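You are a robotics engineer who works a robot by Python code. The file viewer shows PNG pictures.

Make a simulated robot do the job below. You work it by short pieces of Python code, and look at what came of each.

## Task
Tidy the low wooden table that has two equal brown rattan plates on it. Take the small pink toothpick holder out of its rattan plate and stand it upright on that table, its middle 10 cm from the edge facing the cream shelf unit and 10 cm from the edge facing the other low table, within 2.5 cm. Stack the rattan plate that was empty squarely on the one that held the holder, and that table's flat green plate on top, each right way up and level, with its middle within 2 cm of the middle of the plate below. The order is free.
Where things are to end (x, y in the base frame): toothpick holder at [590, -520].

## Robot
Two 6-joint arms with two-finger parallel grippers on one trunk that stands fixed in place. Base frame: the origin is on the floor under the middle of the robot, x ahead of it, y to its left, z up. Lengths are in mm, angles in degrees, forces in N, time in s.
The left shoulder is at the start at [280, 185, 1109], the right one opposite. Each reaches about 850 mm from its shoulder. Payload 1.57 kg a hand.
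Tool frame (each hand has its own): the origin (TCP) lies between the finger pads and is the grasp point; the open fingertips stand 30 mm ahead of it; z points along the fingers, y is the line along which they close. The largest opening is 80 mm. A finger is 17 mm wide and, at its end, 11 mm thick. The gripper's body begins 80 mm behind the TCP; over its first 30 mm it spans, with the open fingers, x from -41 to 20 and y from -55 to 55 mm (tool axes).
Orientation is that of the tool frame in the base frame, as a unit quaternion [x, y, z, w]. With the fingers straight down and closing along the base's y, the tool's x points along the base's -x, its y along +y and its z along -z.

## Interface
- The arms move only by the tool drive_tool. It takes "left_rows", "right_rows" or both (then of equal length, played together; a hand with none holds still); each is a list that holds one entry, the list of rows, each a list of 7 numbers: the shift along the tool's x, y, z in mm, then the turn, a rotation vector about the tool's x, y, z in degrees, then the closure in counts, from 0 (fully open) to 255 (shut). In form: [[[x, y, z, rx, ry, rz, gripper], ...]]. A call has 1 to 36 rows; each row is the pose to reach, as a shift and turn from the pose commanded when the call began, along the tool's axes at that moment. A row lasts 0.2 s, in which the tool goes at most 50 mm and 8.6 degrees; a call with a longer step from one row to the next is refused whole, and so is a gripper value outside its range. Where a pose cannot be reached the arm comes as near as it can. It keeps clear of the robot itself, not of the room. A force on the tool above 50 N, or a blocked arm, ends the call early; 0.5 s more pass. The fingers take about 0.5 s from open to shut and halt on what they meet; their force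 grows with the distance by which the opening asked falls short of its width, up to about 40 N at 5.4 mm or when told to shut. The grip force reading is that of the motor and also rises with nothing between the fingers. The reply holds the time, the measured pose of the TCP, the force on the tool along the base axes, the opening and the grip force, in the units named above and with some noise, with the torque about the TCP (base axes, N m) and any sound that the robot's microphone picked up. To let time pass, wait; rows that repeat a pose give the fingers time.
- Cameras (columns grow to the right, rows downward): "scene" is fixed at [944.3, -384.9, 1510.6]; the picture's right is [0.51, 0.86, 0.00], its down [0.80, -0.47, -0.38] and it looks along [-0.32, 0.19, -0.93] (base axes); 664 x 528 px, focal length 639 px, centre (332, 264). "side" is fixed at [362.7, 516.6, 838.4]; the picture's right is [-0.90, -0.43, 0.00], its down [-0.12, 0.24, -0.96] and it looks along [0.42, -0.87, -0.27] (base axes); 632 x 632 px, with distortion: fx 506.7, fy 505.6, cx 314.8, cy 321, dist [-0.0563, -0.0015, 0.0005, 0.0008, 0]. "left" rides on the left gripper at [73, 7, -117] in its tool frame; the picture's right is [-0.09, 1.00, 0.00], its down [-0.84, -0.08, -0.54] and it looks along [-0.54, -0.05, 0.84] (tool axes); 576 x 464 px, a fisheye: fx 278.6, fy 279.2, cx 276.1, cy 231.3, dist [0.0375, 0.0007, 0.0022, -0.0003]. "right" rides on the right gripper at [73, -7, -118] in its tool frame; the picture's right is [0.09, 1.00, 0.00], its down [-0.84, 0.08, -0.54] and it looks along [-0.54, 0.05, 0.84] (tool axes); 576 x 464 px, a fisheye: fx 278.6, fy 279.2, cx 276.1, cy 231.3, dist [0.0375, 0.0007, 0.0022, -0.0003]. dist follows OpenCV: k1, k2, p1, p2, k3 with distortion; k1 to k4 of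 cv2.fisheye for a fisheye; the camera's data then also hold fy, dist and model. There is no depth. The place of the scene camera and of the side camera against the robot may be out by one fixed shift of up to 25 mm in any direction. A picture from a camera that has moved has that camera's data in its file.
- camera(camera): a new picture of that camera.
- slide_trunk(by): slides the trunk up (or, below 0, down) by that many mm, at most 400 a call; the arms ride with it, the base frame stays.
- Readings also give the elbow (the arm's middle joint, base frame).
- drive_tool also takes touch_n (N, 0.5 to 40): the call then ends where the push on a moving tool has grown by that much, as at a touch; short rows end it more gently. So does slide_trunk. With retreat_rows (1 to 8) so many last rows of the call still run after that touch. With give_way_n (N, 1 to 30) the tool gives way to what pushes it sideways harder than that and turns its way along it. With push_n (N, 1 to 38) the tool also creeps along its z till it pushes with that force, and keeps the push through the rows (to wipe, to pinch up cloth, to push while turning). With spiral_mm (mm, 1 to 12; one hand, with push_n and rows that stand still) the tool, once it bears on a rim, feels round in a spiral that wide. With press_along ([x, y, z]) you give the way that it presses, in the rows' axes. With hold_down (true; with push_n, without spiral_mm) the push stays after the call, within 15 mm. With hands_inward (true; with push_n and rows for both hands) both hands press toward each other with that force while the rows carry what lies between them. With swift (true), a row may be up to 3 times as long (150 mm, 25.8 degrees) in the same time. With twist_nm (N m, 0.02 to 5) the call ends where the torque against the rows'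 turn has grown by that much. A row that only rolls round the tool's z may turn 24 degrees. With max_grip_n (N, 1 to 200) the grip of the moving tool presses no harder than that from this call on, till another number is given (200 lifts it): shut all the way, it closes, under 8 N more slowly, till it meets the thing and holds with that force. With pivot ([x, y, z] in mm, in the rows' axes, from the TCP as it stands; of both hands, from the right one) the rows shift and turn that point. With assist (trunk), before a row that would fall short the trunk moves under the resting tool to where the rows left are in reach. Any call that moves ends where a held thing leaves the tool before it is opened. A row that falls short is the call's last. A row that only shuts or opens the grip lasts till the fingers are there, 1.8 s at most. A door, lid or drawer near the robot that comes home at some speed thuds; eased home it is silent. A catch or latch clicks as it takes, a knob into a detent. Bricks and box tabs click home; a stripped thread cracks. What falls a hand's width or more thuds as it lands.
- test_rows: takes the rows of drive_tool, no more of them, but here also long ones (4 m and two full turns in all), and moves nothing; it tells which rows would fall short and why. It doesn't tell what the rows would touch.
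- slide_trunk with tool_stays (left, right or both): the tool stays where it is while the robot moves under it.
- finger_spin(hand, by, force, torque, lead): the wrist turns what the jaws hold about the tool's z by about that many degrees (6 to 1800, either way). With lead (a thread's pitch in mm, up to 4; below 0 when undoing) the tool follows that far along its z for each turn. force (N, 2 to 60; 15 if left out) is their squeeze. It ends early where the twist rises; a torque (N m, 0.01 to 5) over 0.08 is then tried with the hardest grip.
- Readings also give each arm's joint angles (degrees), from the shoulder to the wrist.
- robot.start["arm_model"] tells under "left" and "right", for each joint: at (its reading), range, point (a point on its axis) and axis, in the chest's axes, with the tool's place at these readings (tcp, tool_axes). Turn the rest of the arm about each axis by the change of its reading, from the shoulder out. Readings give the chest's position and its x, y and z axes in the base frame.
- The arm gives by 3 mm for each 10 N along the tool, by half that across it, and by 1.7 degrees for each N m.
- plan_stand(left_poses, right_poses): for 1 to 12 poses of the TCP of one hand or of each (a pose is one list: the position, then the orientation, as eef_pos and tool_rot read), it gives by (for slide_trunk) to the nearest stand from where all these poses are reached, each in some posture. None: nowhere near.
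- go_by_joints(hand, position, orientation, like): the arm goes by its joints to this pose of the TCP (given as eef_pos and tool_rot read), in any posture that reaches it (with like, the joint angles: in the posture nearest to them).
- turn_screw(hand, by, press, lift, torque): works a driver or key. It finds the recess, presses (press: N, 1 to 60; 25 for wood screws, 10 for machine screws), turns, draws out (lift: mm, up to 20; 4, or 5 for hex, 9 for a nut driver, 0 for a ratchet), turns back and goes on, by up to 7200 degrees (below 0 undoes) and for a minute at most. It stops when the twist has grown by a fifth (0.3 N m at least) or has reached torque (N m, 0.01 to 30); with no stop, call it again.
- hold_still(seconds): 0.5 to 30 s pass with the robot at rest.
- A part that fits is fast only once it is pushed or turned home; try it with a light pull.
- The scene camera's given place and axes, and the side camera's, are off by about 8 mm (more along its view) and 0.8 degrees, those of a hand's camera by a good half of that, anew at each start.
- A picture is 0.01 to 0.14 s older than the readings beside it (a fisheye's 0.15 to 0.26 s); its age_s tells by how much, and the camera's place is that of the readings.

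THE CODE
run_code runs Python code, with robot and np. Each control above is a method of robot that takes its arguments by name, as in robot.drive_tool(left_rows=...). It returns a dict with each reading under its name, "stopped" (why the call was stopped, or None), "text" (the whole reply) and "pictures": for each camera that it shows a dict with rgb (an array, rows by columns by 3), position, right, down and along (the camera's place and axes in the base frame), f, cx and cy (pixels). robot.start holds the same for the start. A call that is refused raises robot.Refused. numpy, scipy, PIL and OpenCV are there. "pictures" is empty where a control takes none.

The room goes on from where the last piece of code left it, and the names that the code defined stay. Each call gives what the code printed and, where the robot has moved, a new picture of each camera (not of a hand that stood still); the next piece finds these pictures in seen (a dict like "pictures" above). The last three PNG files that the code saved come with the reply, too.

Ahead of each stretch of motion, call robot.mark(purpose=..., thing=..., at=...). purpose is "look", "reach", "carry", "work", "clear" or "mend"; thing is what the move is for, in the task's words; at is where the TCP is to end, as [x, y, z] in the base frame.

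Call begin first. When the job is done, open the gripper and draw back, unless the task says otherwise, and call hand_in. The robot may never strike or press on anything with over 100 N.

Request:
begin()

```text
The code runs in /workdir/runs/start0.
t: 0.0
left_eef_pos: [583.5, 37.5, 760.3]
left_tool_rot: [0.0, 1.0, 0.0, 0.0]
left_force: [-0.7, -0.1, 0.3]
left_moment: [0.01, 0.03, 0.02]
left_finger_gap: 79.9
left_grip_force: 0.0
left_joint angles: [-25.9, 53.7, 0.0, 123.2, -0.5, 3.1, 26.4]
left_elbow: [537.0, 60.5, 1272.4]
right_eef_pos: [435.7, -321.0, 747.3]
right_tool_rot: [0.0, 1.0, -0.001, 0.0]
right_force: [0.3, 0.7, 0.3]
right_moment: [-0.03, -0.01, -0.01]
right_finger_gap: 79.6
right_grip_force: 0.0
right_joint angles: [40.9, 58.3, 0.0, 146.7, 0.0, -25.0, -40.9]
right_elbow: [506.0, -380.7, 1251.3]
trunk travel left (down, up): [-704.0, 286.0]
chest position: [279.4, 0.4, 1109.0]
chest axes: [[1.0, -0.0004, -0.0001], [0.0004, 1.0, 0.0001], [0.0001, -0.0001, 1.0]]
at 0 s; pictures: scene, right, left, side
```

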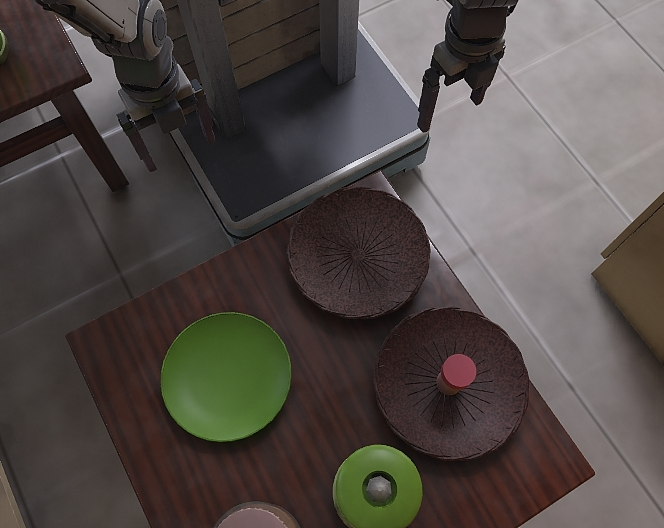

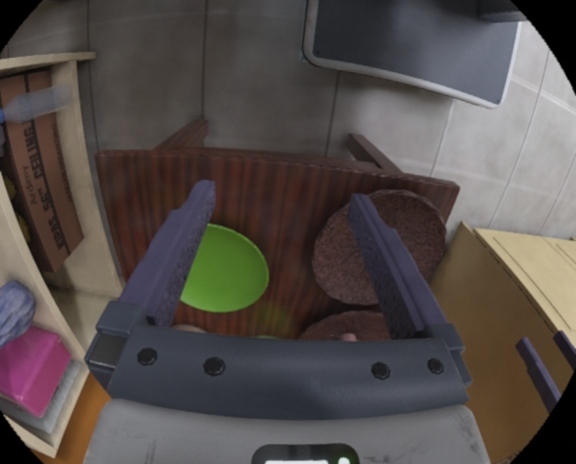

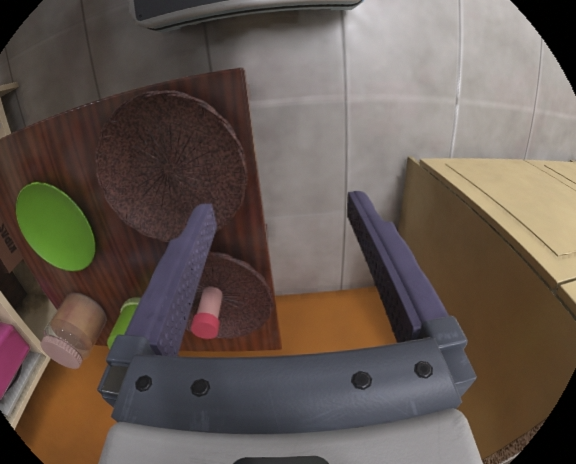

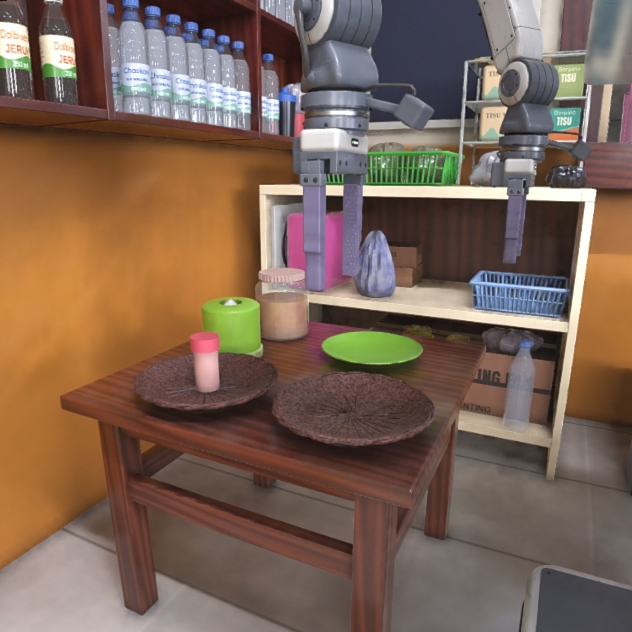

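```python
import cv2, json
from PIL import Image
S=robot.start
print(S.keys())
P=S['pictures']
for k,v in P.items():
    print(k,{a:(b if a!='rgb' else b.shape) for a,b in v.items()})
print(S['arm_model'])
import os
print(os.getcwd())
for k in P:
    Image.fromarray(P[k]['rgb']).save(f'start_{k}.png')
def up(img,name,box=None,s=2,gamma=1):
    a=img
    if box: a=a[box[1]:box[3],box[0]:box[2]]
    if gamma!=1: a=(255*(a/255.)**gamma).astype(np.uint8)
    a=cv2.resize(a,None,fx=s,fy=s,interpolation=cv2.INTER_CUBIC)
    Image.fromarray(a).save(name)
up(P['scene']['rgb'],'a.png',s=2,gamma=0.7)
up(P['side']['rgb'],'b.png',box=(40,240,520,540),s=3,gamma=0.8)
up(P['left']['rgb'],'c.png',box=(0,40,320,400),s=3,gamma=0.7)
```

```text
dict_keys(['stopped', 'text', 't', 'left_eef_pos', 'left_tool_rot', 'left_force', 'left_moment', 'left_finger_gap', 'left_grip_force', 'left_joint angles', 'left_elbow', 'right_eef_pos', 'right_tool_rot', 'right_force', 'right_moment', 'right_finger_gap', 'right_grip_force', 'right_joint angles', 'right_elbow', 'trunk travel left (down, up)', 'chest position', 'chest axes', 'pictures', 'arm_model'])
scene {'position': array([ 944.3, -384.9, 1510.6]), 'right': array([0.5104, 0.8599, 0.    ]), 'down': array([ 0.7968, -0.4729, -0.3761]), 'along': array([-0.3234,  0.1919, -0.9266]), 'f': 639.1, 'cx': 332.0, 'cy': 264.0, 'age_s': 0.047, 'rgb': (528, 664, 3)}
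right {'position': array([ 363.3, -328.8,  864.7]), 'right': array([-9.190e-02,  9.957e-01,  7.000e-04]), 'down': array([0.8371, 0.0769, 0.5415]), 'along': array([ 0.5392,  0.0504, -0.8406]), 'f': 278.6, 'cx': 276.1, 'cy': 231.3, 'fy': 279.2, 'dist': array([ 0.0375,  0.0007,  0.0022, -0.0003]), 'model': 'fisheye', 'age_s': 0.246, 'rgb': (464, 576, 3)}
left {'position': array([510.1,  45. , 878.5]), 'right': array([ 9.370e-02,  9.956e-01, -3.000e-04]), 'down': array([ 0.8367, -0.0787,  0.542 ]), 'along': array([ 0.5396, -0.051 , -0.8403]), 'f': 278.6, 'cx': 276.1, 'cy': 231.3, 'fy': 279.2, 'dist': array([ 0.0375,  0.0007,  0.0022, -0.0003]), 'model': 'fisheye', 'age_s': 0.208, 'rgb': (464, 576, 3)}
side {'position': array([362.7, 516.6, 838.4]), 'right': array([-0.9017, -0.4323,  0.    ]), 'down': array([-0.1171,  0.2442, -0.9626]), 'along': array([ 0.4162, -0.868 , -0.2709]), 'f': 506.7, 'cx': 314.8, 'cy': 321.0, 'fy': 505.6, 'dist': array([-0.0563, -0.0015,  0.0005,  0.0008,  0.    ]), 'model': 'radial', 'age_s': 0.032, 'rgb': (632, 632, 3)}
{'left': {'at': [-25.94, 53.67, 0.0, 123.24, -0.46, 3.1, 26.37], 'range': [[-112.0, 112.0], [-18.0, 155.0], [0.0, 0.0], [2.0, 147.0], [-164.0, 164.0], [-115.0, 115.0], [-172.0, 172.0]], 'point': [[-0.1, 185.1, -99.9], [-0.1, 185.1, 0.1], [71.3, 150.3, 58.5], [256.8, 60.1, 166.2], [293.3, 42.4, 75.1], [302.9, 37.7, -122.8], [302.9, 37.7, -192.8]], 'axis': [[-0.0001, 0.0001, 1.0], [0.4374, 0.8993, 0.0], [0.0, 0.0, 0.0], [0.4374, 0.8993, 0.0], [-0.0487, 0.0237, 0.9985], [0.4445, 0.8958, 0.0004], [-0.0003, -0.0003, 1.0]], 'slides': [False, False, False, False, False, False, False], 'tcp': [303.0, 37.8, -347.8], 'tool_axes': [[-1.0, 0.0004, -0.0003], [0.0004, 1.0, 0.0003], [0.0003, 0.0003, -1.0]]}, 'right': {'at': [40.94, 58.34, 0.0, 146.68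, 0.0, -24.99, -40.92], 'range': [[-112.0, 112.0], [-18.0, 155.0], [0.0, 0.0], [2.0, 147.0], [-164.0, 164.0], [-115.0, 115.0], [-172.0, 172.0]], 'point': [[-0.1, -184.9, -99.9], [-0.1, -184.9, 0.1], [63.3, -239.9, 51.9], [225.2, -380.4, 142.4], [219.8, -375.7, 42.9], [156.5, -320.7, -136.7], [156.4, -320.7, -206.7]], 'axis': [[0.0001, -0.0001, -1.0], [0.6553, 0.7554, 0.0], [0.0, 0.0, 0.0], [0.6553, 0.7554, 0.0], [-0.3194, 0.2771, -0.9062], [0.6553, 0.7554, 0.0], [-0.0003, 0.0003, -1.0]], 'slides': [False, False, False, False, False, False, False], 'tcp': [156.4, -320.7, -361.7], 'tool_axes': [[-1.0, 0.0004, 0.0003], [0.0004, 1.0, 0.0003], [-0.0003, 0.0003, -1.0]]}}
/workdir/runs/start0
at 0 s; pictures: a.png, b.png, c.png
```

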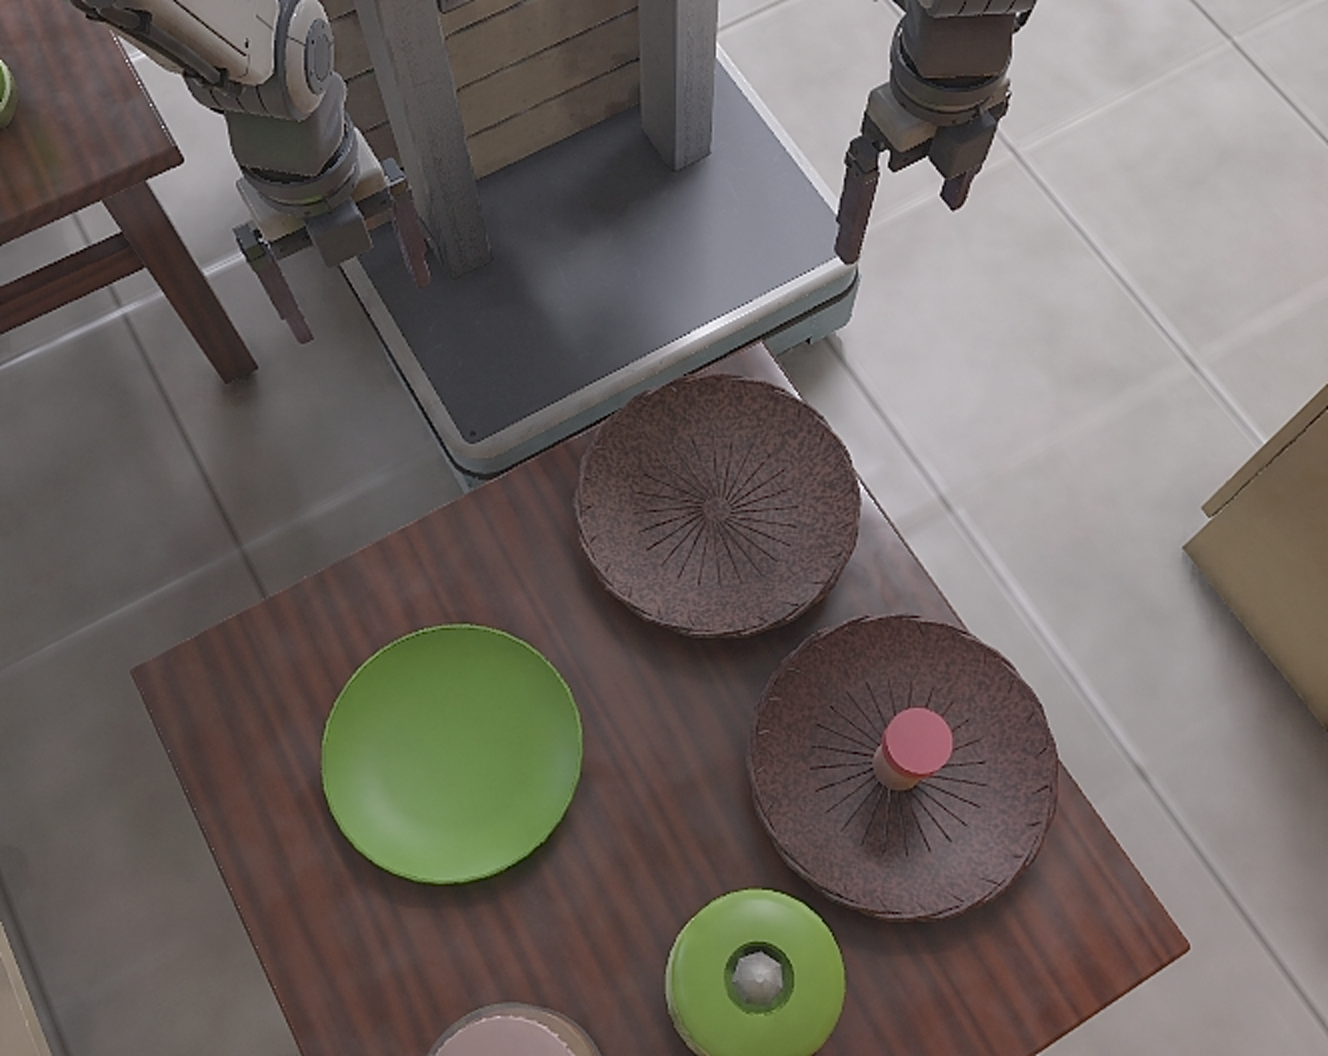

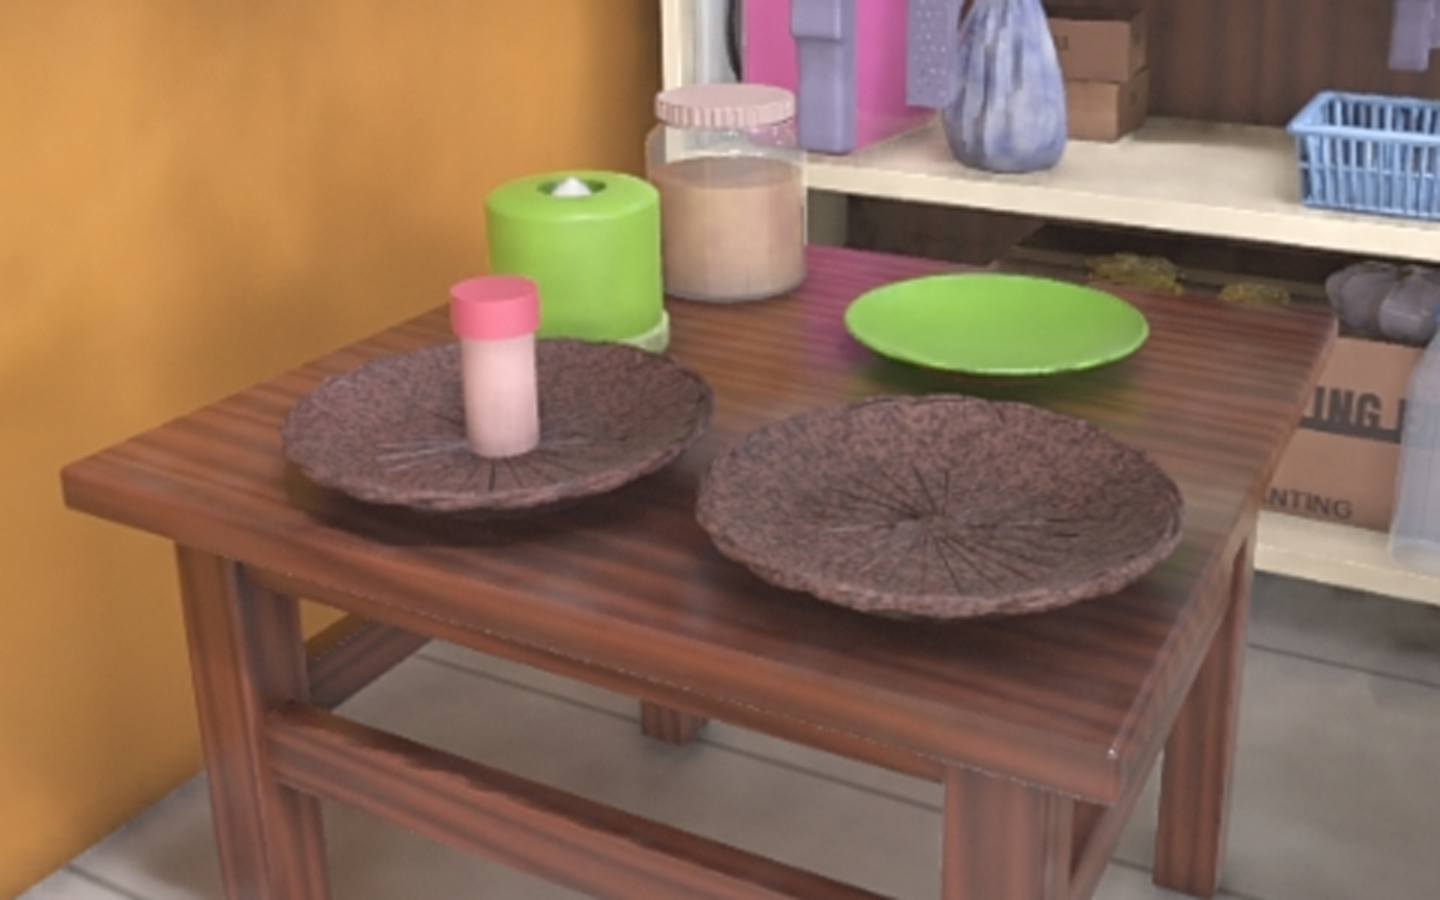

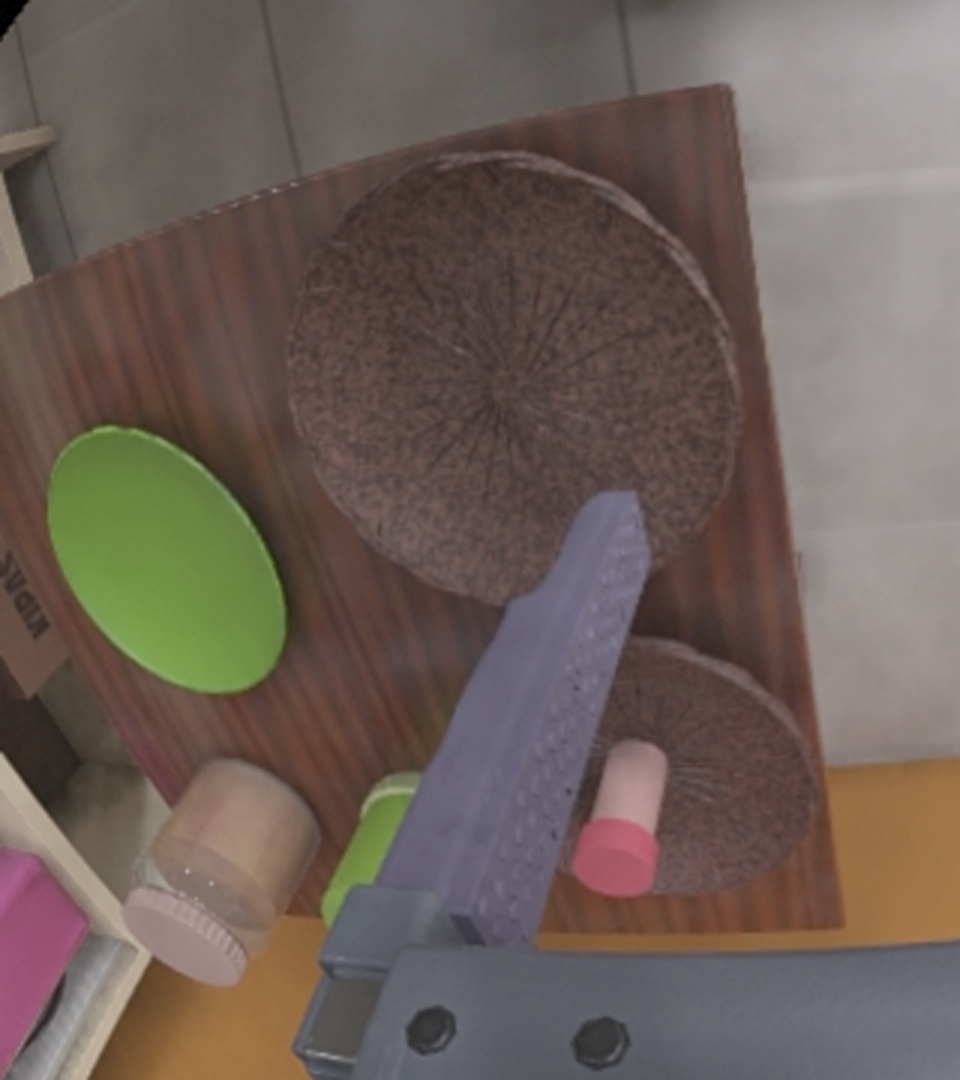

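```python
from scipy.spatial.transform import Rotation as Rot
from scipy.optimize import least_squares
def camR(c):
    R=np.array([c['right'],c['down'],c['along']]).T
    u,s,vt=np.linalg.svd(R); return u@vt
def K_(c): return np.array([[c['f'],0,c['cx']],[0,c.get('fy',c['f']),c['cy']],[0,0,1.]])
def proj(c,X):
    X=np.atleast_2d(np.array(X,float))
    q=(X-c['position'])@camR(c)
    m=c.get('model'); fx=c['f']; fy=c.get('fy',fx)
    if m=='fisheye':
        r=np.hypot(q[:,0],q[:,1]); th=np.arctan2(r,q[:,2]); k=c['dist']
        td=th*(1+k[0]*th**2+k[1]*th**4+k[2]*th**6+k[3]*th**8)
        x=q[:,0]/np.maximum(r,1e-9)*td; y=q[:,1]/np.maximum(r,1e-9)*td
    else:
        x=q[:,0]/q[:,2]; y=q[:,1]/q[:,2]
        if m=='radial':
            k1,k2,p1,p2,k3=c['dist']; r2=x*x+y*y; d=1+k1*r2+k2*r2*r2+k3*r2**3
            x,y=x*d+2*p1*x*y+p2*(r2+2*x*x), y*d+p1*(r2+2*y*y)+2*p2*x*y
    return np.stack([fx*x+c['cx'],fy*y+c['cy']],1)
def ray(c,uv):
    uv=np.atleast_2d(np.array(uv,float)); m=c.get('model'); fx=c['f']; fy=c.get('fy',fx)
    x=(uv[:,0]-c['cx'])/fx; y=(uv[:,1]-c['cy'])/fy
    if m=='fisheye':
        td=np.hypot(x,y); th=td.copy(); k=c['dist']
        for i in range(30): th=td/(1+k[0]*th**2+k[1]*th**4+k[2]*th**6+k[3]*th**8)
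        d=np.stack([x/np.maximum(td,1e-9)*np.sin(th),y/np.maximum(td,1e-9)*np.sin(th),np.cos(th)],1)
    else:
        if m=='radial':
            p=cv2.undistortPoints(uv.reshape(-1,1,2),K_(c),np.array(c['dist'])).reshape(-1,2); x,y=p.T
        d=np.stack([x,y,np.ones_like(x)],1); d/=np.linalg.norm(d,axis=1)[:,None]
    return d@camR(c).T
def onz(c,uv,z):
    d=ray(c,uv); t=(z-c['position'][2])/d[:,2]; return c['position']+d*t[:,None]
def tri(obs):
    A=np.zeros((3,3)); b=np.zeros(3)
    for c,uv in obs:
        d=ray(c,uv)[0]; M=np.eye(3)-np.outer(d,d); A+=M; b+=M@c['position']
    X=np.linalg.solve(A,b)
    return X,[np.round(proj(c,X)[0]-uv,1) for c,uv in obs]
np.set_printoptions(precision=2,suppress=True,linewidth=150)
def U(x,y,s,ox=0,oy=0): return np.array([(x+.5)/s-.5+ox,(y+.5)/s-.5+oy])
sc,sd,lf,rt=P['scene'],P['side'],P['left'],P['right']
print('A',tri([(sc,U(761,342,2)),(sd,U(1115,755,3,40,240)),(lf,U(732,85,3)),(rt,[458,185])]))
print('B',tri([(sc,U(131,670,2)),(sd,U(1338,312,3,40,240)),(rt,[97,153])]))
print('C',tri([(sc,U(1190,945,2)),(sd,U(62,470,3,40,240)),(lf,U(845,927,3))]))
print('holder top',tri([(sc,U(918,741,2)),(sd,U(494,288,3,40,240)),(lf,U(614,866,3))]))
print('plate1 centre',tri([(sc,U(716,510,2)),(sd,U(935,522,3,40,240)),(lf,U(508,383,3))]))
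up(P['right']['rgb'],'a.png',box=(80,110,480,360),s=4,gamma=0.6)
up(P['side']['rgb'],'b.png',box=(280,80,620,310),s=4,gamma=0.9)
up(P['scene']['rgb'],'c.png',box=(100,20,520,190),s=4,gamma=0.7)
```

```text
A (array([473.41,   0.3 , 484.55]), [array([1.1, 0.1]), array([8.6, 1. ]), array([-4.2, 18.4]), array([ 7.9, -6.7])])
B (array([ 480.33, -606.96,  488.56]), [array([7.5, 1.8]), array([ 0.1, -0.8]), array([-5.7, -3.5])])
C (array([1071.57,    6.62,  452.29]), [array([ -9.7, -10.3]), array([ 6.9, 21.6]), array([ 0.6, 20.7])])
holder top (array([ 848.92, -110.5 ,  569.17]), [array([-1.5, -7.1]), array([ 7.3, 15.5]), array([-1. , 18.9])])
plate1 centre (array([ 590.98, -120.12,  496.36]), [array([ 1.7, -5.4]), array([10.9,  7.5]), array([-1.2, 16.4])])
at 0 s; pictures: a.png, b.png, c.png
```

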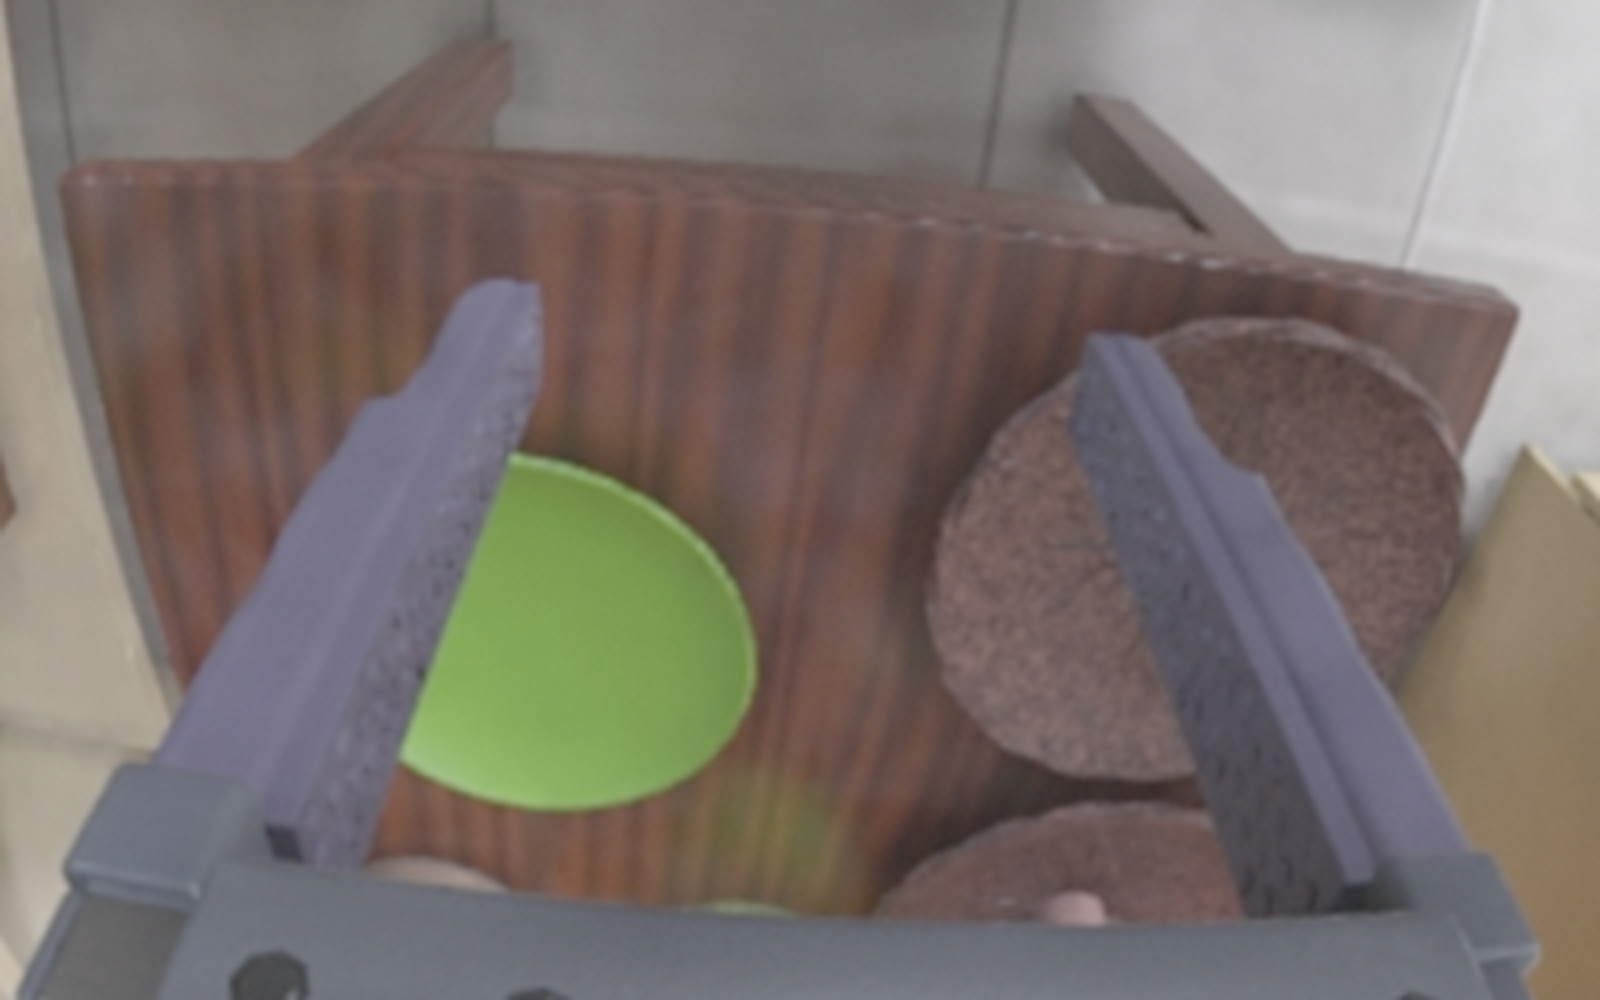

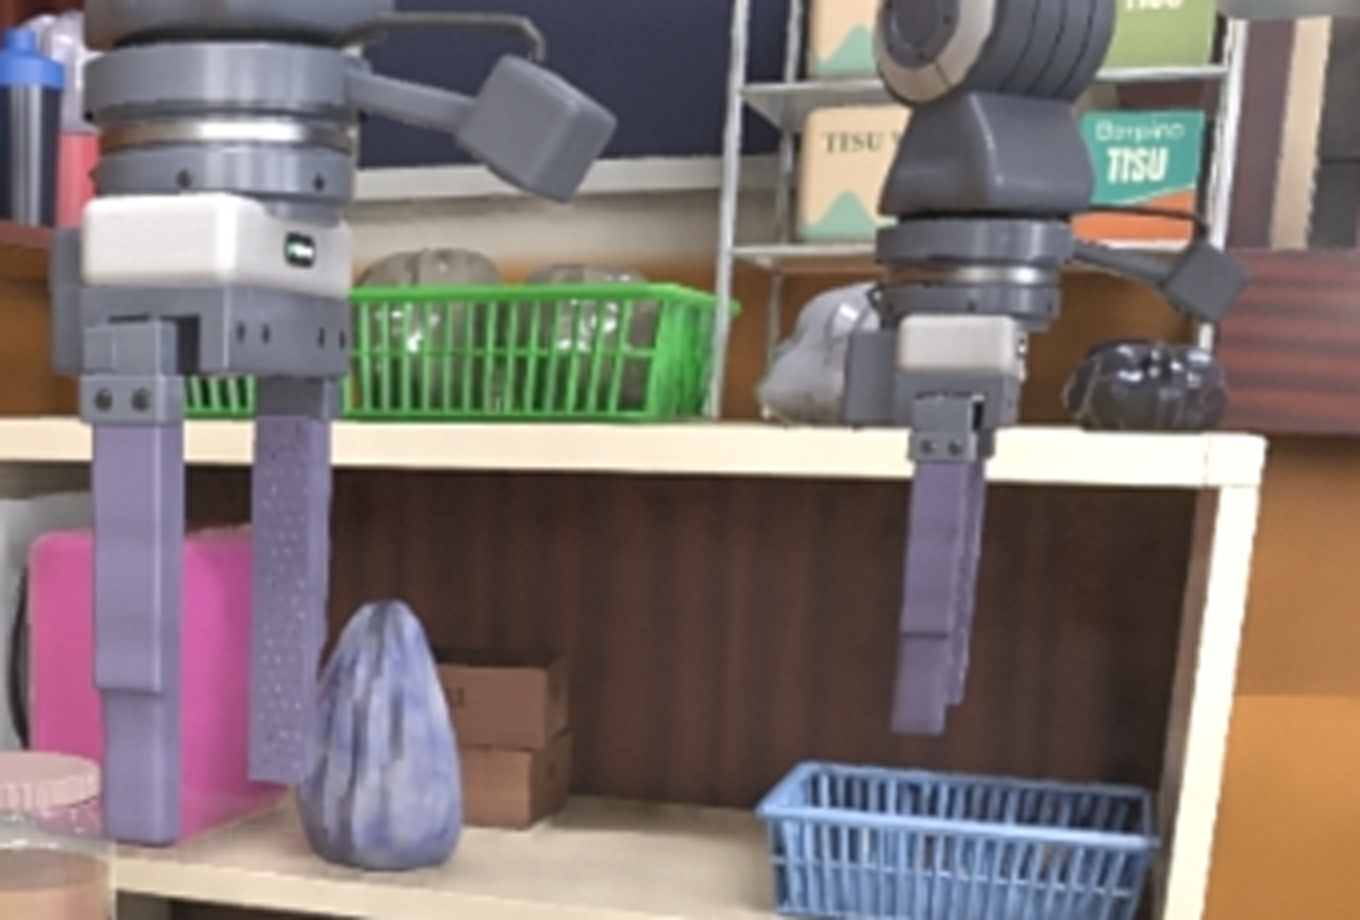

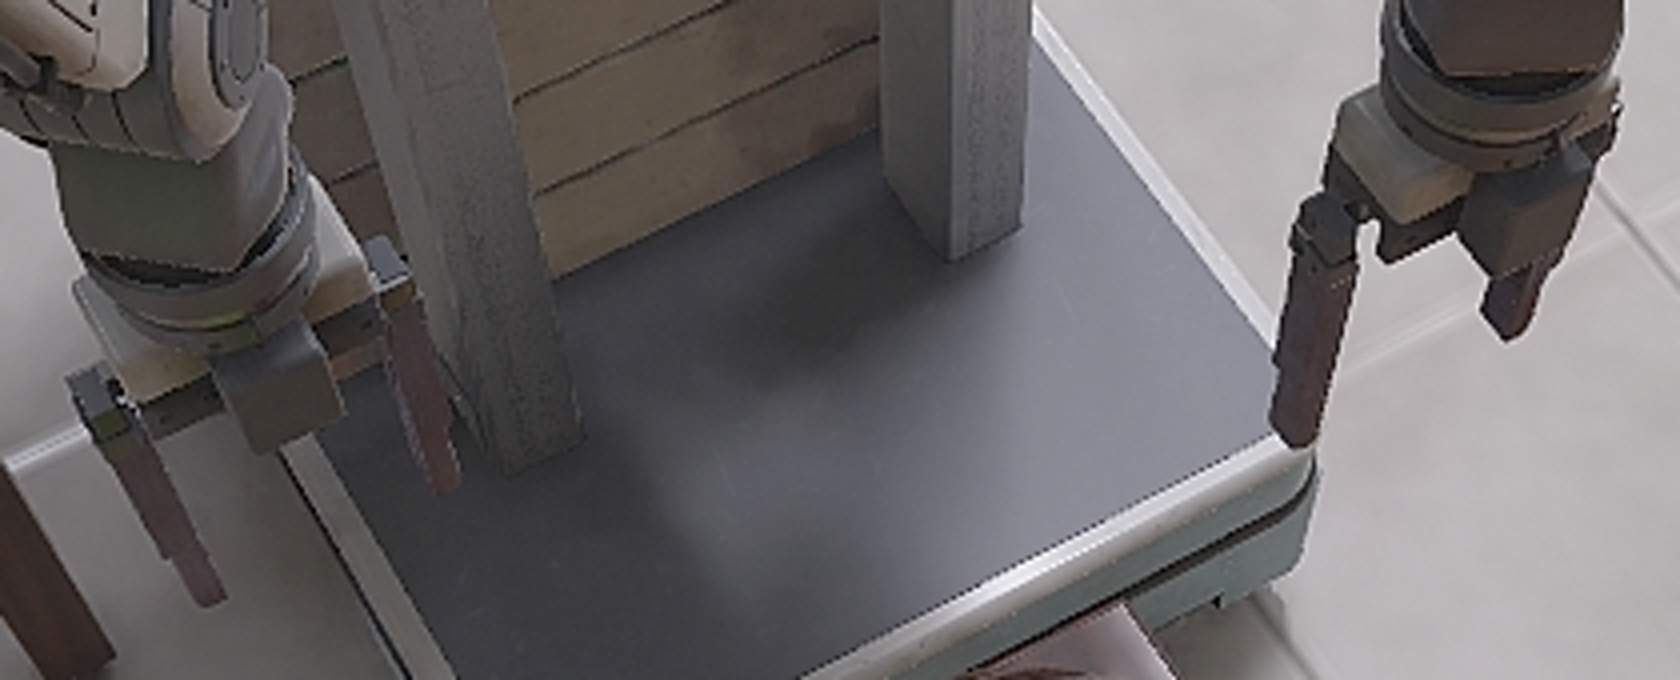

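```python
def green_contour(img,seed):
    a=img.astype(float)
    g=a[...,1]-0.5*(a[...,0]+a[...,2])
    s=4
    G=cv2.resize(cv2.GaussianBlur(g,(0,0),0.5),None,fx=s,fy=s,interpolation=cv2.INTER_CUBIC)
    th=0.42*G[int(seed[1]*s),int(seed[0]*s)]
    n,l=cv2.connectedComponents((G>th).astype(np.uint8))
    m=(l==l[int(seed[1]*s),int(seed[0]*s)]).astype(np.uint8)
    cs,_=cv2.findContours(m,cv2.RETR_EXTERNAL,cv2.CHAIN_APPROX_NONE)
    c=max(cs,key=len)[:,0,:].astype(float)
    return (c+.5)/s-.5
gc={'scene':green_contour(sc['rgb'],(226,376)),'side':green_contour(sd['rgb'],(372,348)),'left':green_contour(lf['rgb'],(55,226)),'right':green_contour(rt['rgb'],(232,272))}
g=gc['right']; gc['right']=g[(g[:,0]-181)*75+(g[:,1]-300)*27>250]
for k in gc: gc[k]=gc[k][np.linspace(0,len(gc[k])-1,24).astype(int)]
r1={'scene':[U(*p,2) for p in [(575,505),(590,445),(640,394),(715,374),(790,392),(845,445),(861,505),(835,580),(780,625),(720,638),(650,620),(595,570)]],
    'side':[U(*p,3,40,240) for p in [(696,505),(735,440),(820,407),(920,395),(1030,405),(1130,443),(1185,510)]],
    'left':[U(*p,3,0,40) for p in [(289,360),(320,250),(400,175),(500,150),(600,178),(690,255),(741,400),(715,510),(500,604),(400,565),(320,480)]],
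    'right':[U(*p,4,80,110) for p in [(927,590),(950,505),(1020,410),(1240,316),(1370,350),(1460,470),(1130,780),(1010,745),(950,680)]]}
r2={'scene':[U(*p,2) for p in [(750,750),(775,675),(830,630),(900,615),(975,636),(1035,695),(1059,770),(1030,858),(975,905),(915,921),(830,900),(770,835)]],
    'side':[U(*p,3,40,240) for p in [(281,435),(315,385),(400,350),(600,340),(680,365),(714,405)]],
    'left':[U(*p,3,0,40) for p in [(650,637),(730,665),(790,720),(820,795),(790,860),(700,895)]],
    'right':[U(*p,4,80,110) for p in [(890,890),(980,830),(1100,802),(1190,808)]]}
pts={'A':{'scene':U(761,342,2),'side':U(1115,753,3,40,240),'left':U(732,88,3,0,40),'right':U(1520,312,4,80,110)},
     'B':{'scene':U(131,670,2),'side':U(1338,312,3,40,240),'right':U(62,182,4,80,110)},
     'C':{'scene':U(1190,945,2),'side':U(62,470,3,40,240),'left':U(845,927,3,0,40)},
     'H':{'scene':U(918,741,2),'side':U(494,288,3,40,240),'left':U(614,866,3,0,40)},
     'P1':{'scene':U(716,510,2),'side':U(935,522,3,40,240),'left':U(508,383,3,0,40)}}
known=[('side',U(135,843,4,280,80),[583.5,88,730.3]),('side',U(250,778,4,280,80),[592,-2.5,730.3]),('side',U(917,734,4,280,80),[435.7,-270,717.3]),
       ('scene',U(212,605,4,100,20),[444.2,-366,717.3]),('scene',U(447,492,4,100,20),[444.2,-276,717.3]),('scene',U(1298,448,4,100,20),[592,-11,730.3]),('scene',U(1508,340,4,100,20),[592,77.5,730.3]),
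       ('right',U(540,285,4,80,110),[435.7-8.5,-361,717.3]),('right',U(1088,333,4,80,110),[435.7-8.5,-281,717.3]),
       ('left',U(634,492,3,0,40),[583.5-8.5,-2.5,730.3]),('left',np.array([348.5,192]),[583.5-8.5,77.5,730.3])]
names=['scene','side','left','right']
def adj(c,p):
    d=dict(c); R=Rot.from_rotvec(np.radians(p[3:6])).as_matrix()@camR(c)
    d['position']=c['position']+p[:3]; d['right'],d['down'],d['along']=R.T; return d
def circ_res(c,uv,ci):
    t=np.linspace(0,2*np.pi,721); X=np.stack([ci[0]+ci[3]*np.cos(t),ci[1]+ci[3]*np.sin(t),ci[2]+0*t],1)
    q=proj(c,X); out=[]
    for p in np.array(uv):
        i=np.argmin(((q[:-1]-p)**2).sum(1)); e=q[i+1]-q[i-1 if i else -2]; e/=np.linalg.norm(e)
        out.append(e[0]*(p-q[i])[1]-e[1]*(p-q[i])[0])
    return np.array(out)
def unpack(x):
    sh=x[24:27]
    C={}
    for i,n in enumerate(names):
        p=x[6*i:6*i+6].copy()
        if i<2: p[:3]+=sh
        C[n]=adj(P[n],p)
    X={k:x[27+3*i:30+3*i] for i,k in enumerate(pts)}
    return C,X,x[42:46],x[46:50],np.r_[x[50:52],x[48:50]]
def res(x):
    C,X,G,R1,R2=unpack(x); r=[]
    for i in range(4): r+=list(x[6*i:6*i+3]/(6 if i<2 else 3))+list(x[6*i+3:6*i+6]/(0.6 if i<2 else 0.35))
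    r+=list(x[24:27]/12)
    for k in pts:
        for n,uv in pts[k].items(): r+=list((proj(C[n],X[k])[0]-uv)/1.0)
    for n,uv,Y in known: r+=list((proj(C[n],Y)[0]-uv)/1.5)
    r+=[(X['A'][2]-X['B'][2]),(X['A'][2]-X['C'][2])]
    for n in names:
        r+=list(circ_res(C[n],gc[n],G)/1.5)+list(circ_res(C[n],r1[n],R1)/1.5)+list(circ_res(C[n],r2[n],R2)/1.5)
    return np.array(r)
x0=np.r_[np.zeros(27),[480,0,470,480,-610,470,1080,0,470,850,-110,570,590,-120,480],[690,-450,490,100],[600,-120,500,120],[860,-120]]
o=least_squares(res,x0,loss='soft_l1',diff_step=None,x_scale=1.0)
C0,X0,G,R1,R2=unpack(o.x)
print(o.cost,o.x[:24].reshape(4,6),o.x[24:27]); print(X0,G,R1,R2); print(np.round(res(o.x)[27:83],1)); print(np.std(res(o.x)[83:])*1.5)
cov=np.linalg.inv(o.jac.T@o.jac); print(np.sqrt(np.diag(cov))[27:])
camfix=o.x.copy()
```

```text
23.184757027635662 [[ 2.26  0.18 -4.8  -0.13 -0.38 -0.01]
 [ 0.14  0.25  2.71  0.11  0.29 -0.04]
 [-4.58 -2.61 -2.15  0.09  0.31 -0.26]
 [-0.1  -2.53  0.27  0.02 -0.18 -0.18]] [13.7   1.71 -5.67]
{'A': array([497.06,  -1.61, 475.51]), 'B': array([ 493.98, -616.06,  475.61]), 'C': array([1109.59,   -3.18,  475.22]), 'H': array([ 883.21, -121.2 ,  580.59]), 'P1': array([ 623.52, -130.73,  492.3 ])} [ 695.03 -418.18  502.23  102.59] [ 623.58 -129.83  511.51  119.83] [ 883.57 -120.81  511.51  119.83]
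[ 0.8 -0.7 -0.6  0.3 -0.9 -0.3 -0.6 -0.2  0.4 -0.2 -0.6  0.6 -1.2 -0.2 -0.2 -0.1 -0.2 -0.5  0.2  0.2  0.2 -0.1  0.5  0.9 -0.2  1.2 -0.2 -0.2  0.9
  0.3  0.4  2.3  0.1 -0.4 -0.3 -0.3  0.1 -0.9  0.5 -0.4 -0.3 -0.3  0.3  0.4 -0.6  0.6  0.2  0.  -0.6 -0.4  0.9 -0.  -0.7 -0.2 -0.1  0.3]
0.5844897955875541
[1.32 1.63 2.05 2.   3.07 2.21 3.24 2.63 2.18 2.07 1.9  2.56 1.81 1.67 2.38 1.6  1.71 2.08 0.58 1.22 1.15 1.88 0.58 2.07 1.75]
at 0 s; pictures: none, as the robot has not moved
```

```python
def avg(cam,n=8):
    L=[robot.camera(camera=cam)['pictures'][cam] for i in range(n)]
    d=dict(L[-1]); d['rgbf']=np.mean([l['rgb'].astype(float) for l in L],0); d['rgb']=np.clip(d['rgbf']+.5,0,255).astype(np.uint8); return d
def upf(img,name,box=None,s=2,gamma=1,gain=1):
    a=img.astype(np.float32)
    if box: a=a[box[1]:box[3],box[0]:box[2]]
    a=cv2.resize(a,None,fx=s,fy=s,interpolation=cv2.INTER_CUBIC)
    a=(255*np.clip(gain*a/255.,0,1)**gamma).astype(np.uint8)
    if name: Image.fromarray(a).save(name)
    return a
A_sd=avg('side',10); A_sc=avg('scene',6)
upf(A_sd['rgbf'],'a.png',(305,315,445,385),10,0.55,1.5)
upf(A_sd['rgbf'],'b.png',(120,320,300,430),8,0.6,1.8)
upf(A_sd['rgbf'],'c.png',(260,360,450,470),8,0.6,1.8);
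```

```text
at 0 s; pictures: a.png, b.png, c.png
```

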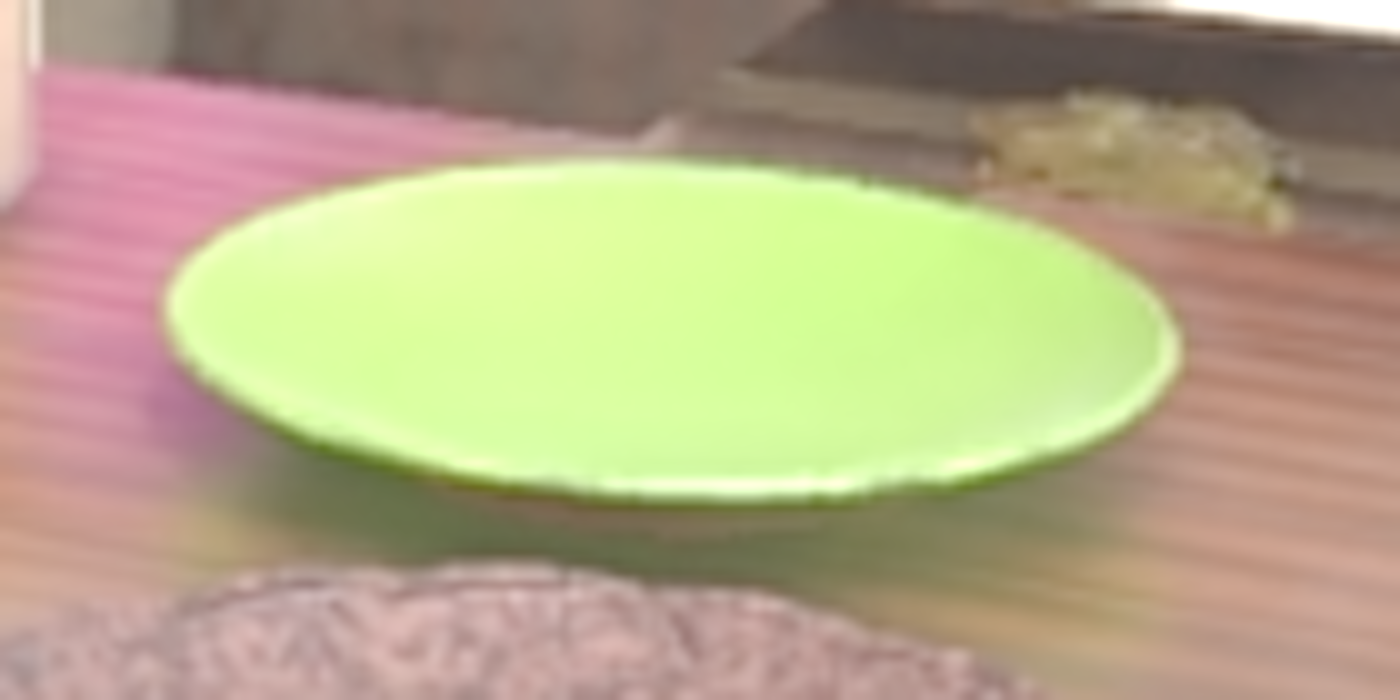

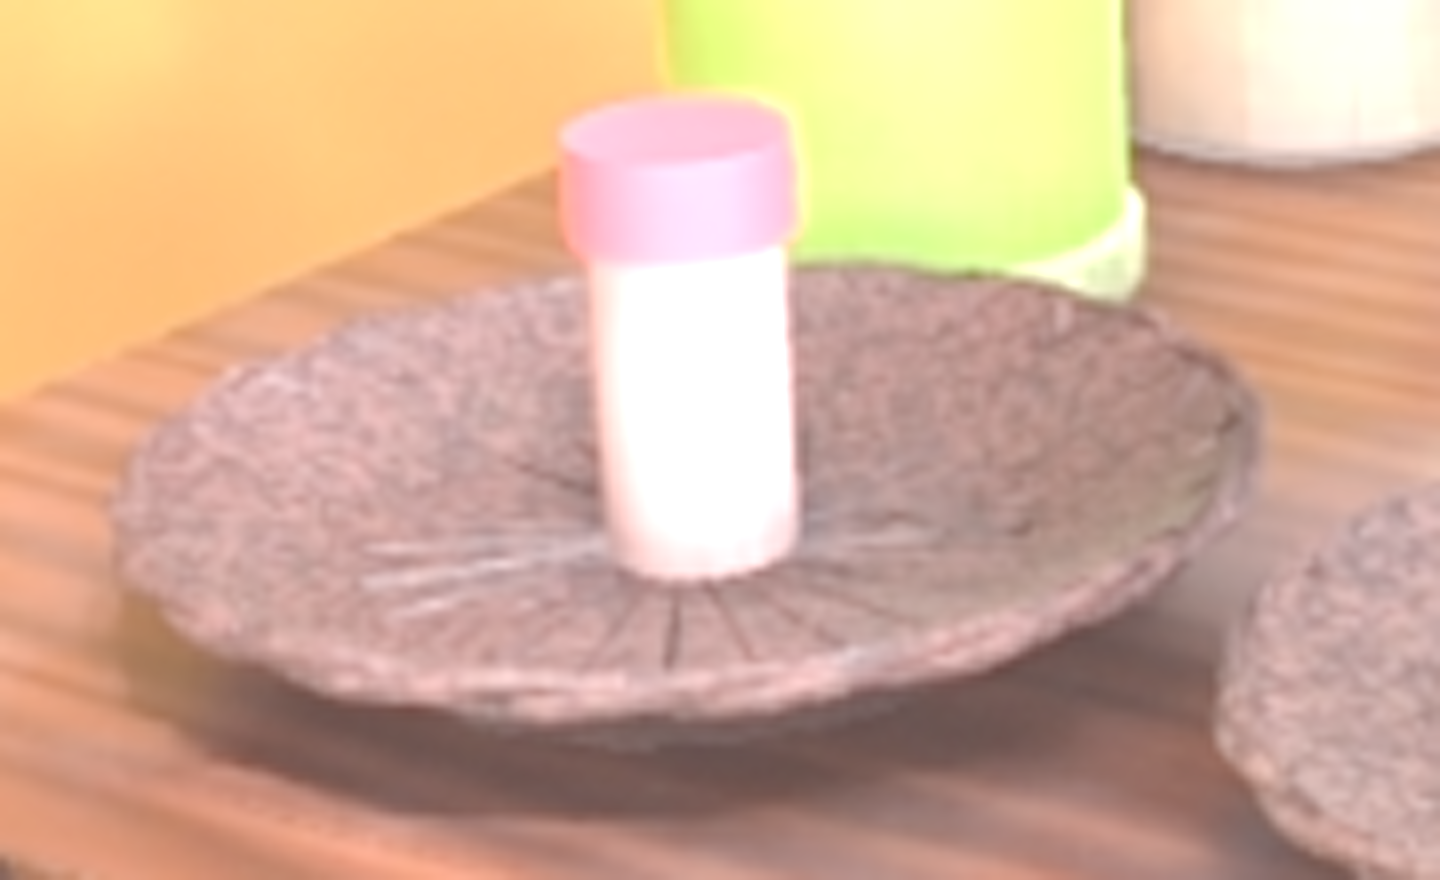

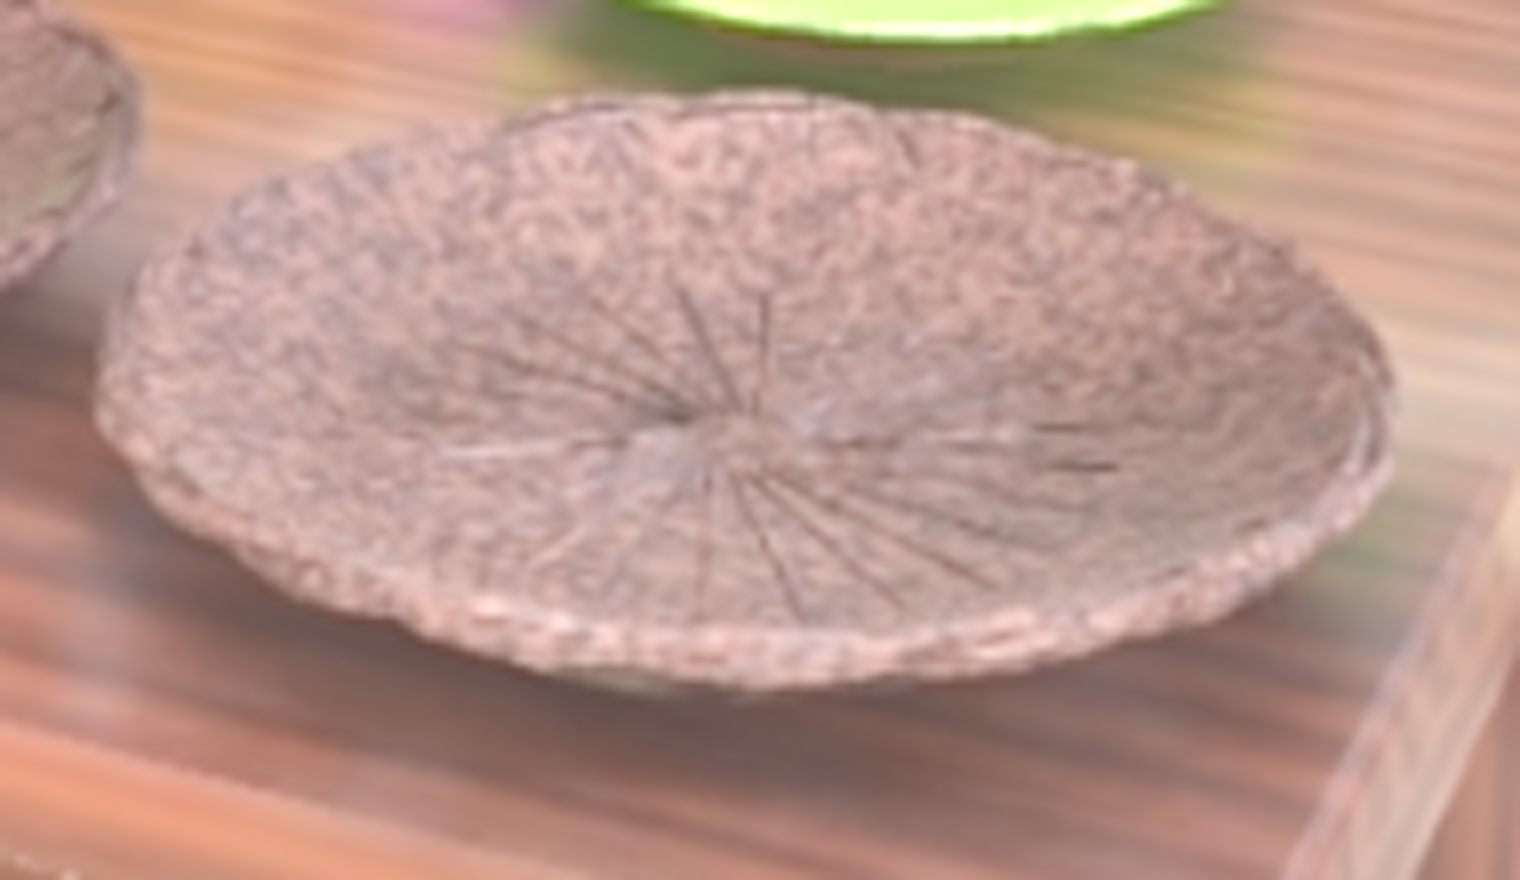

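```python
cs,cd,cl,cr=[C0[n] for n in names]
print('green foot near',onz(cd,U(690,540,10,305,315),475.5), np.linalg.norm(onz(cd,U(690,540,10,305,315),475.5)[0,:2]-G[:2]))
print('rattan2 foot near',np.linalg.norm(onz(cd,U(670,748,8,120,320),475.5)[0,:2]-R2[:2]))
print('rattan1 foot near',np.linalg.norm(onz(cd,U(660,698,8,260,360),475.5)[0,:2]-R1[:2]))
# holder overlay
def circle(c,r,z,n=200):
    t=np.linspace(0,2*np.pi,n); return np.stack([c[0]+r*np.cos(t),c[1]+r*np.sin(t),z+0*t],1)
def draw(a,c,X,box,s,col=(0,0,255)):
    q=(proj(c,X)-np.array(box[:2])+.5)*s-.5
    cv2.polylines(a,[np.round(q*8).astype(np.int32)],False,col,1,cv2.LINE_AA,3)
box=(170,320,245,405); a=upf(A_sd['rgbf'],None,box,12,0.8,1)
H=X0['H']
for r,z in [(21.5,580.6),(21.5,560),(18.5,560),(18.5,492)]: draw(a,cd,circle(H,r,z),box,12)
Image.fromarray(a).save('a.png')
A_l=avg('left',6); A_r=avg('right',6)
from scipy.ndimage import map_coordinates, gaussian_filter
def hp(img,s1=0.6,s2=3):
    g=np.log(img.mean(2)+5); return gaussian_filter(g,s1)-gaussian_filter(g,s2)
I={'scene':hp(A_sc['rgbf']),'side':hp(A_sd['rgbf']),'left':hp(A_l['rgbf'],0.3),'right':hp(A_r['rgbf'],0.3)}
def samp(n,X,C=C0):
    q=proj(C[n],X); return map_coordinates(I[n],[q[:,1],q[:,0]],order=1)
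t=np.linspace(0,2*np.pi,600)
for r in range(20,120,8):
    out=[]
    for pr in [('scene','left'),('scene','side'),('left','side'),('left','right'),('scene','right')]:
        best=[]
        zs=np.arange(478,522,0.5)
        for z in zs:
            X=np.concatenate([circle(R1,r+dr,z+dr*0.3*r/100,600) for dr in (-3,-1.5,0,1.5,3)])
            a_,b_=[np.clip(samp(n,X),-.08,.08) for n in pr]
            best.append(np.corrcoef(a_,b_)[0,1])
        out.append(f'{zs[np.argmax(best)]:.1f}({max(best):.2f})')
    print(r,out)
```

```text
green foot near [[ 670.66 -364.38  475.5 ]] 59.06599220880479
rattan2 foot near 69.2200789876607
rattan1 foot near 69.16628816522696
20 ['492.5(0.48)', '512.0(0.17)', '490.0(0.43)', '513.5(0.18)', '481.5(0.11)']
28 ['493.0(0.46)', '490.5(0.19)', '490.5(0.42)', '488.5(0.11)', '510.0(0.09)']
36 ['492.5(0.46)', '490.0(0.19)', '490.5(0.47)', '492.0(0.20)', '481.0(0.09)']
44 ['492.0(0.53)', '490.5(0.33)', '490.5(0.59)', '492.0(0.15)', '491.5(0.13)']
52 ['492.5(0.68)', '491.0(0.34)', '490.5(0.54)', '491.5(0.32)', '491.5(0.19)']
60 ['492.0(0.64)', '491.0(0.31)', '490.0(0.49)', '491.5(0.25)', '492.0(0.13)']
68 ['492.0(0.72)', '491.0(0.38)', '490.5(0.40)', '492.5(0.36)', '492.0(0.33)']
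76 ['495.0(0.77)', '494.0(0.47)', '494.0(0.46)', '495.5(0.38)', '495.0(0.39)']
84 ['499.0(0.78)', '498.0(0.48)', '497.5(0.44)', '499.0(0.40)', '499.0(0.45)']
92 ['502.5(0.82)', '502.0(0.42)', '501.5(0.43)', '503.0(0.43)', '502.5(0.46)']
100 ['506.5(0.82)', '505.5(0.34)', '505.0(0.37)', '506.5(0.55)', '506.5(0.55)']
108 ['510.0(0.66)', '516.0(0.22)', '517.0(0.17)', '510.0(0.49)', '510.5(0.55)']
116 ['517.0(0.30)', '503.0(0.16)', '512.0(0.36)', '517.5(0.31)', '514.5(0.50)']
at 0 s; pictures: a.png
```

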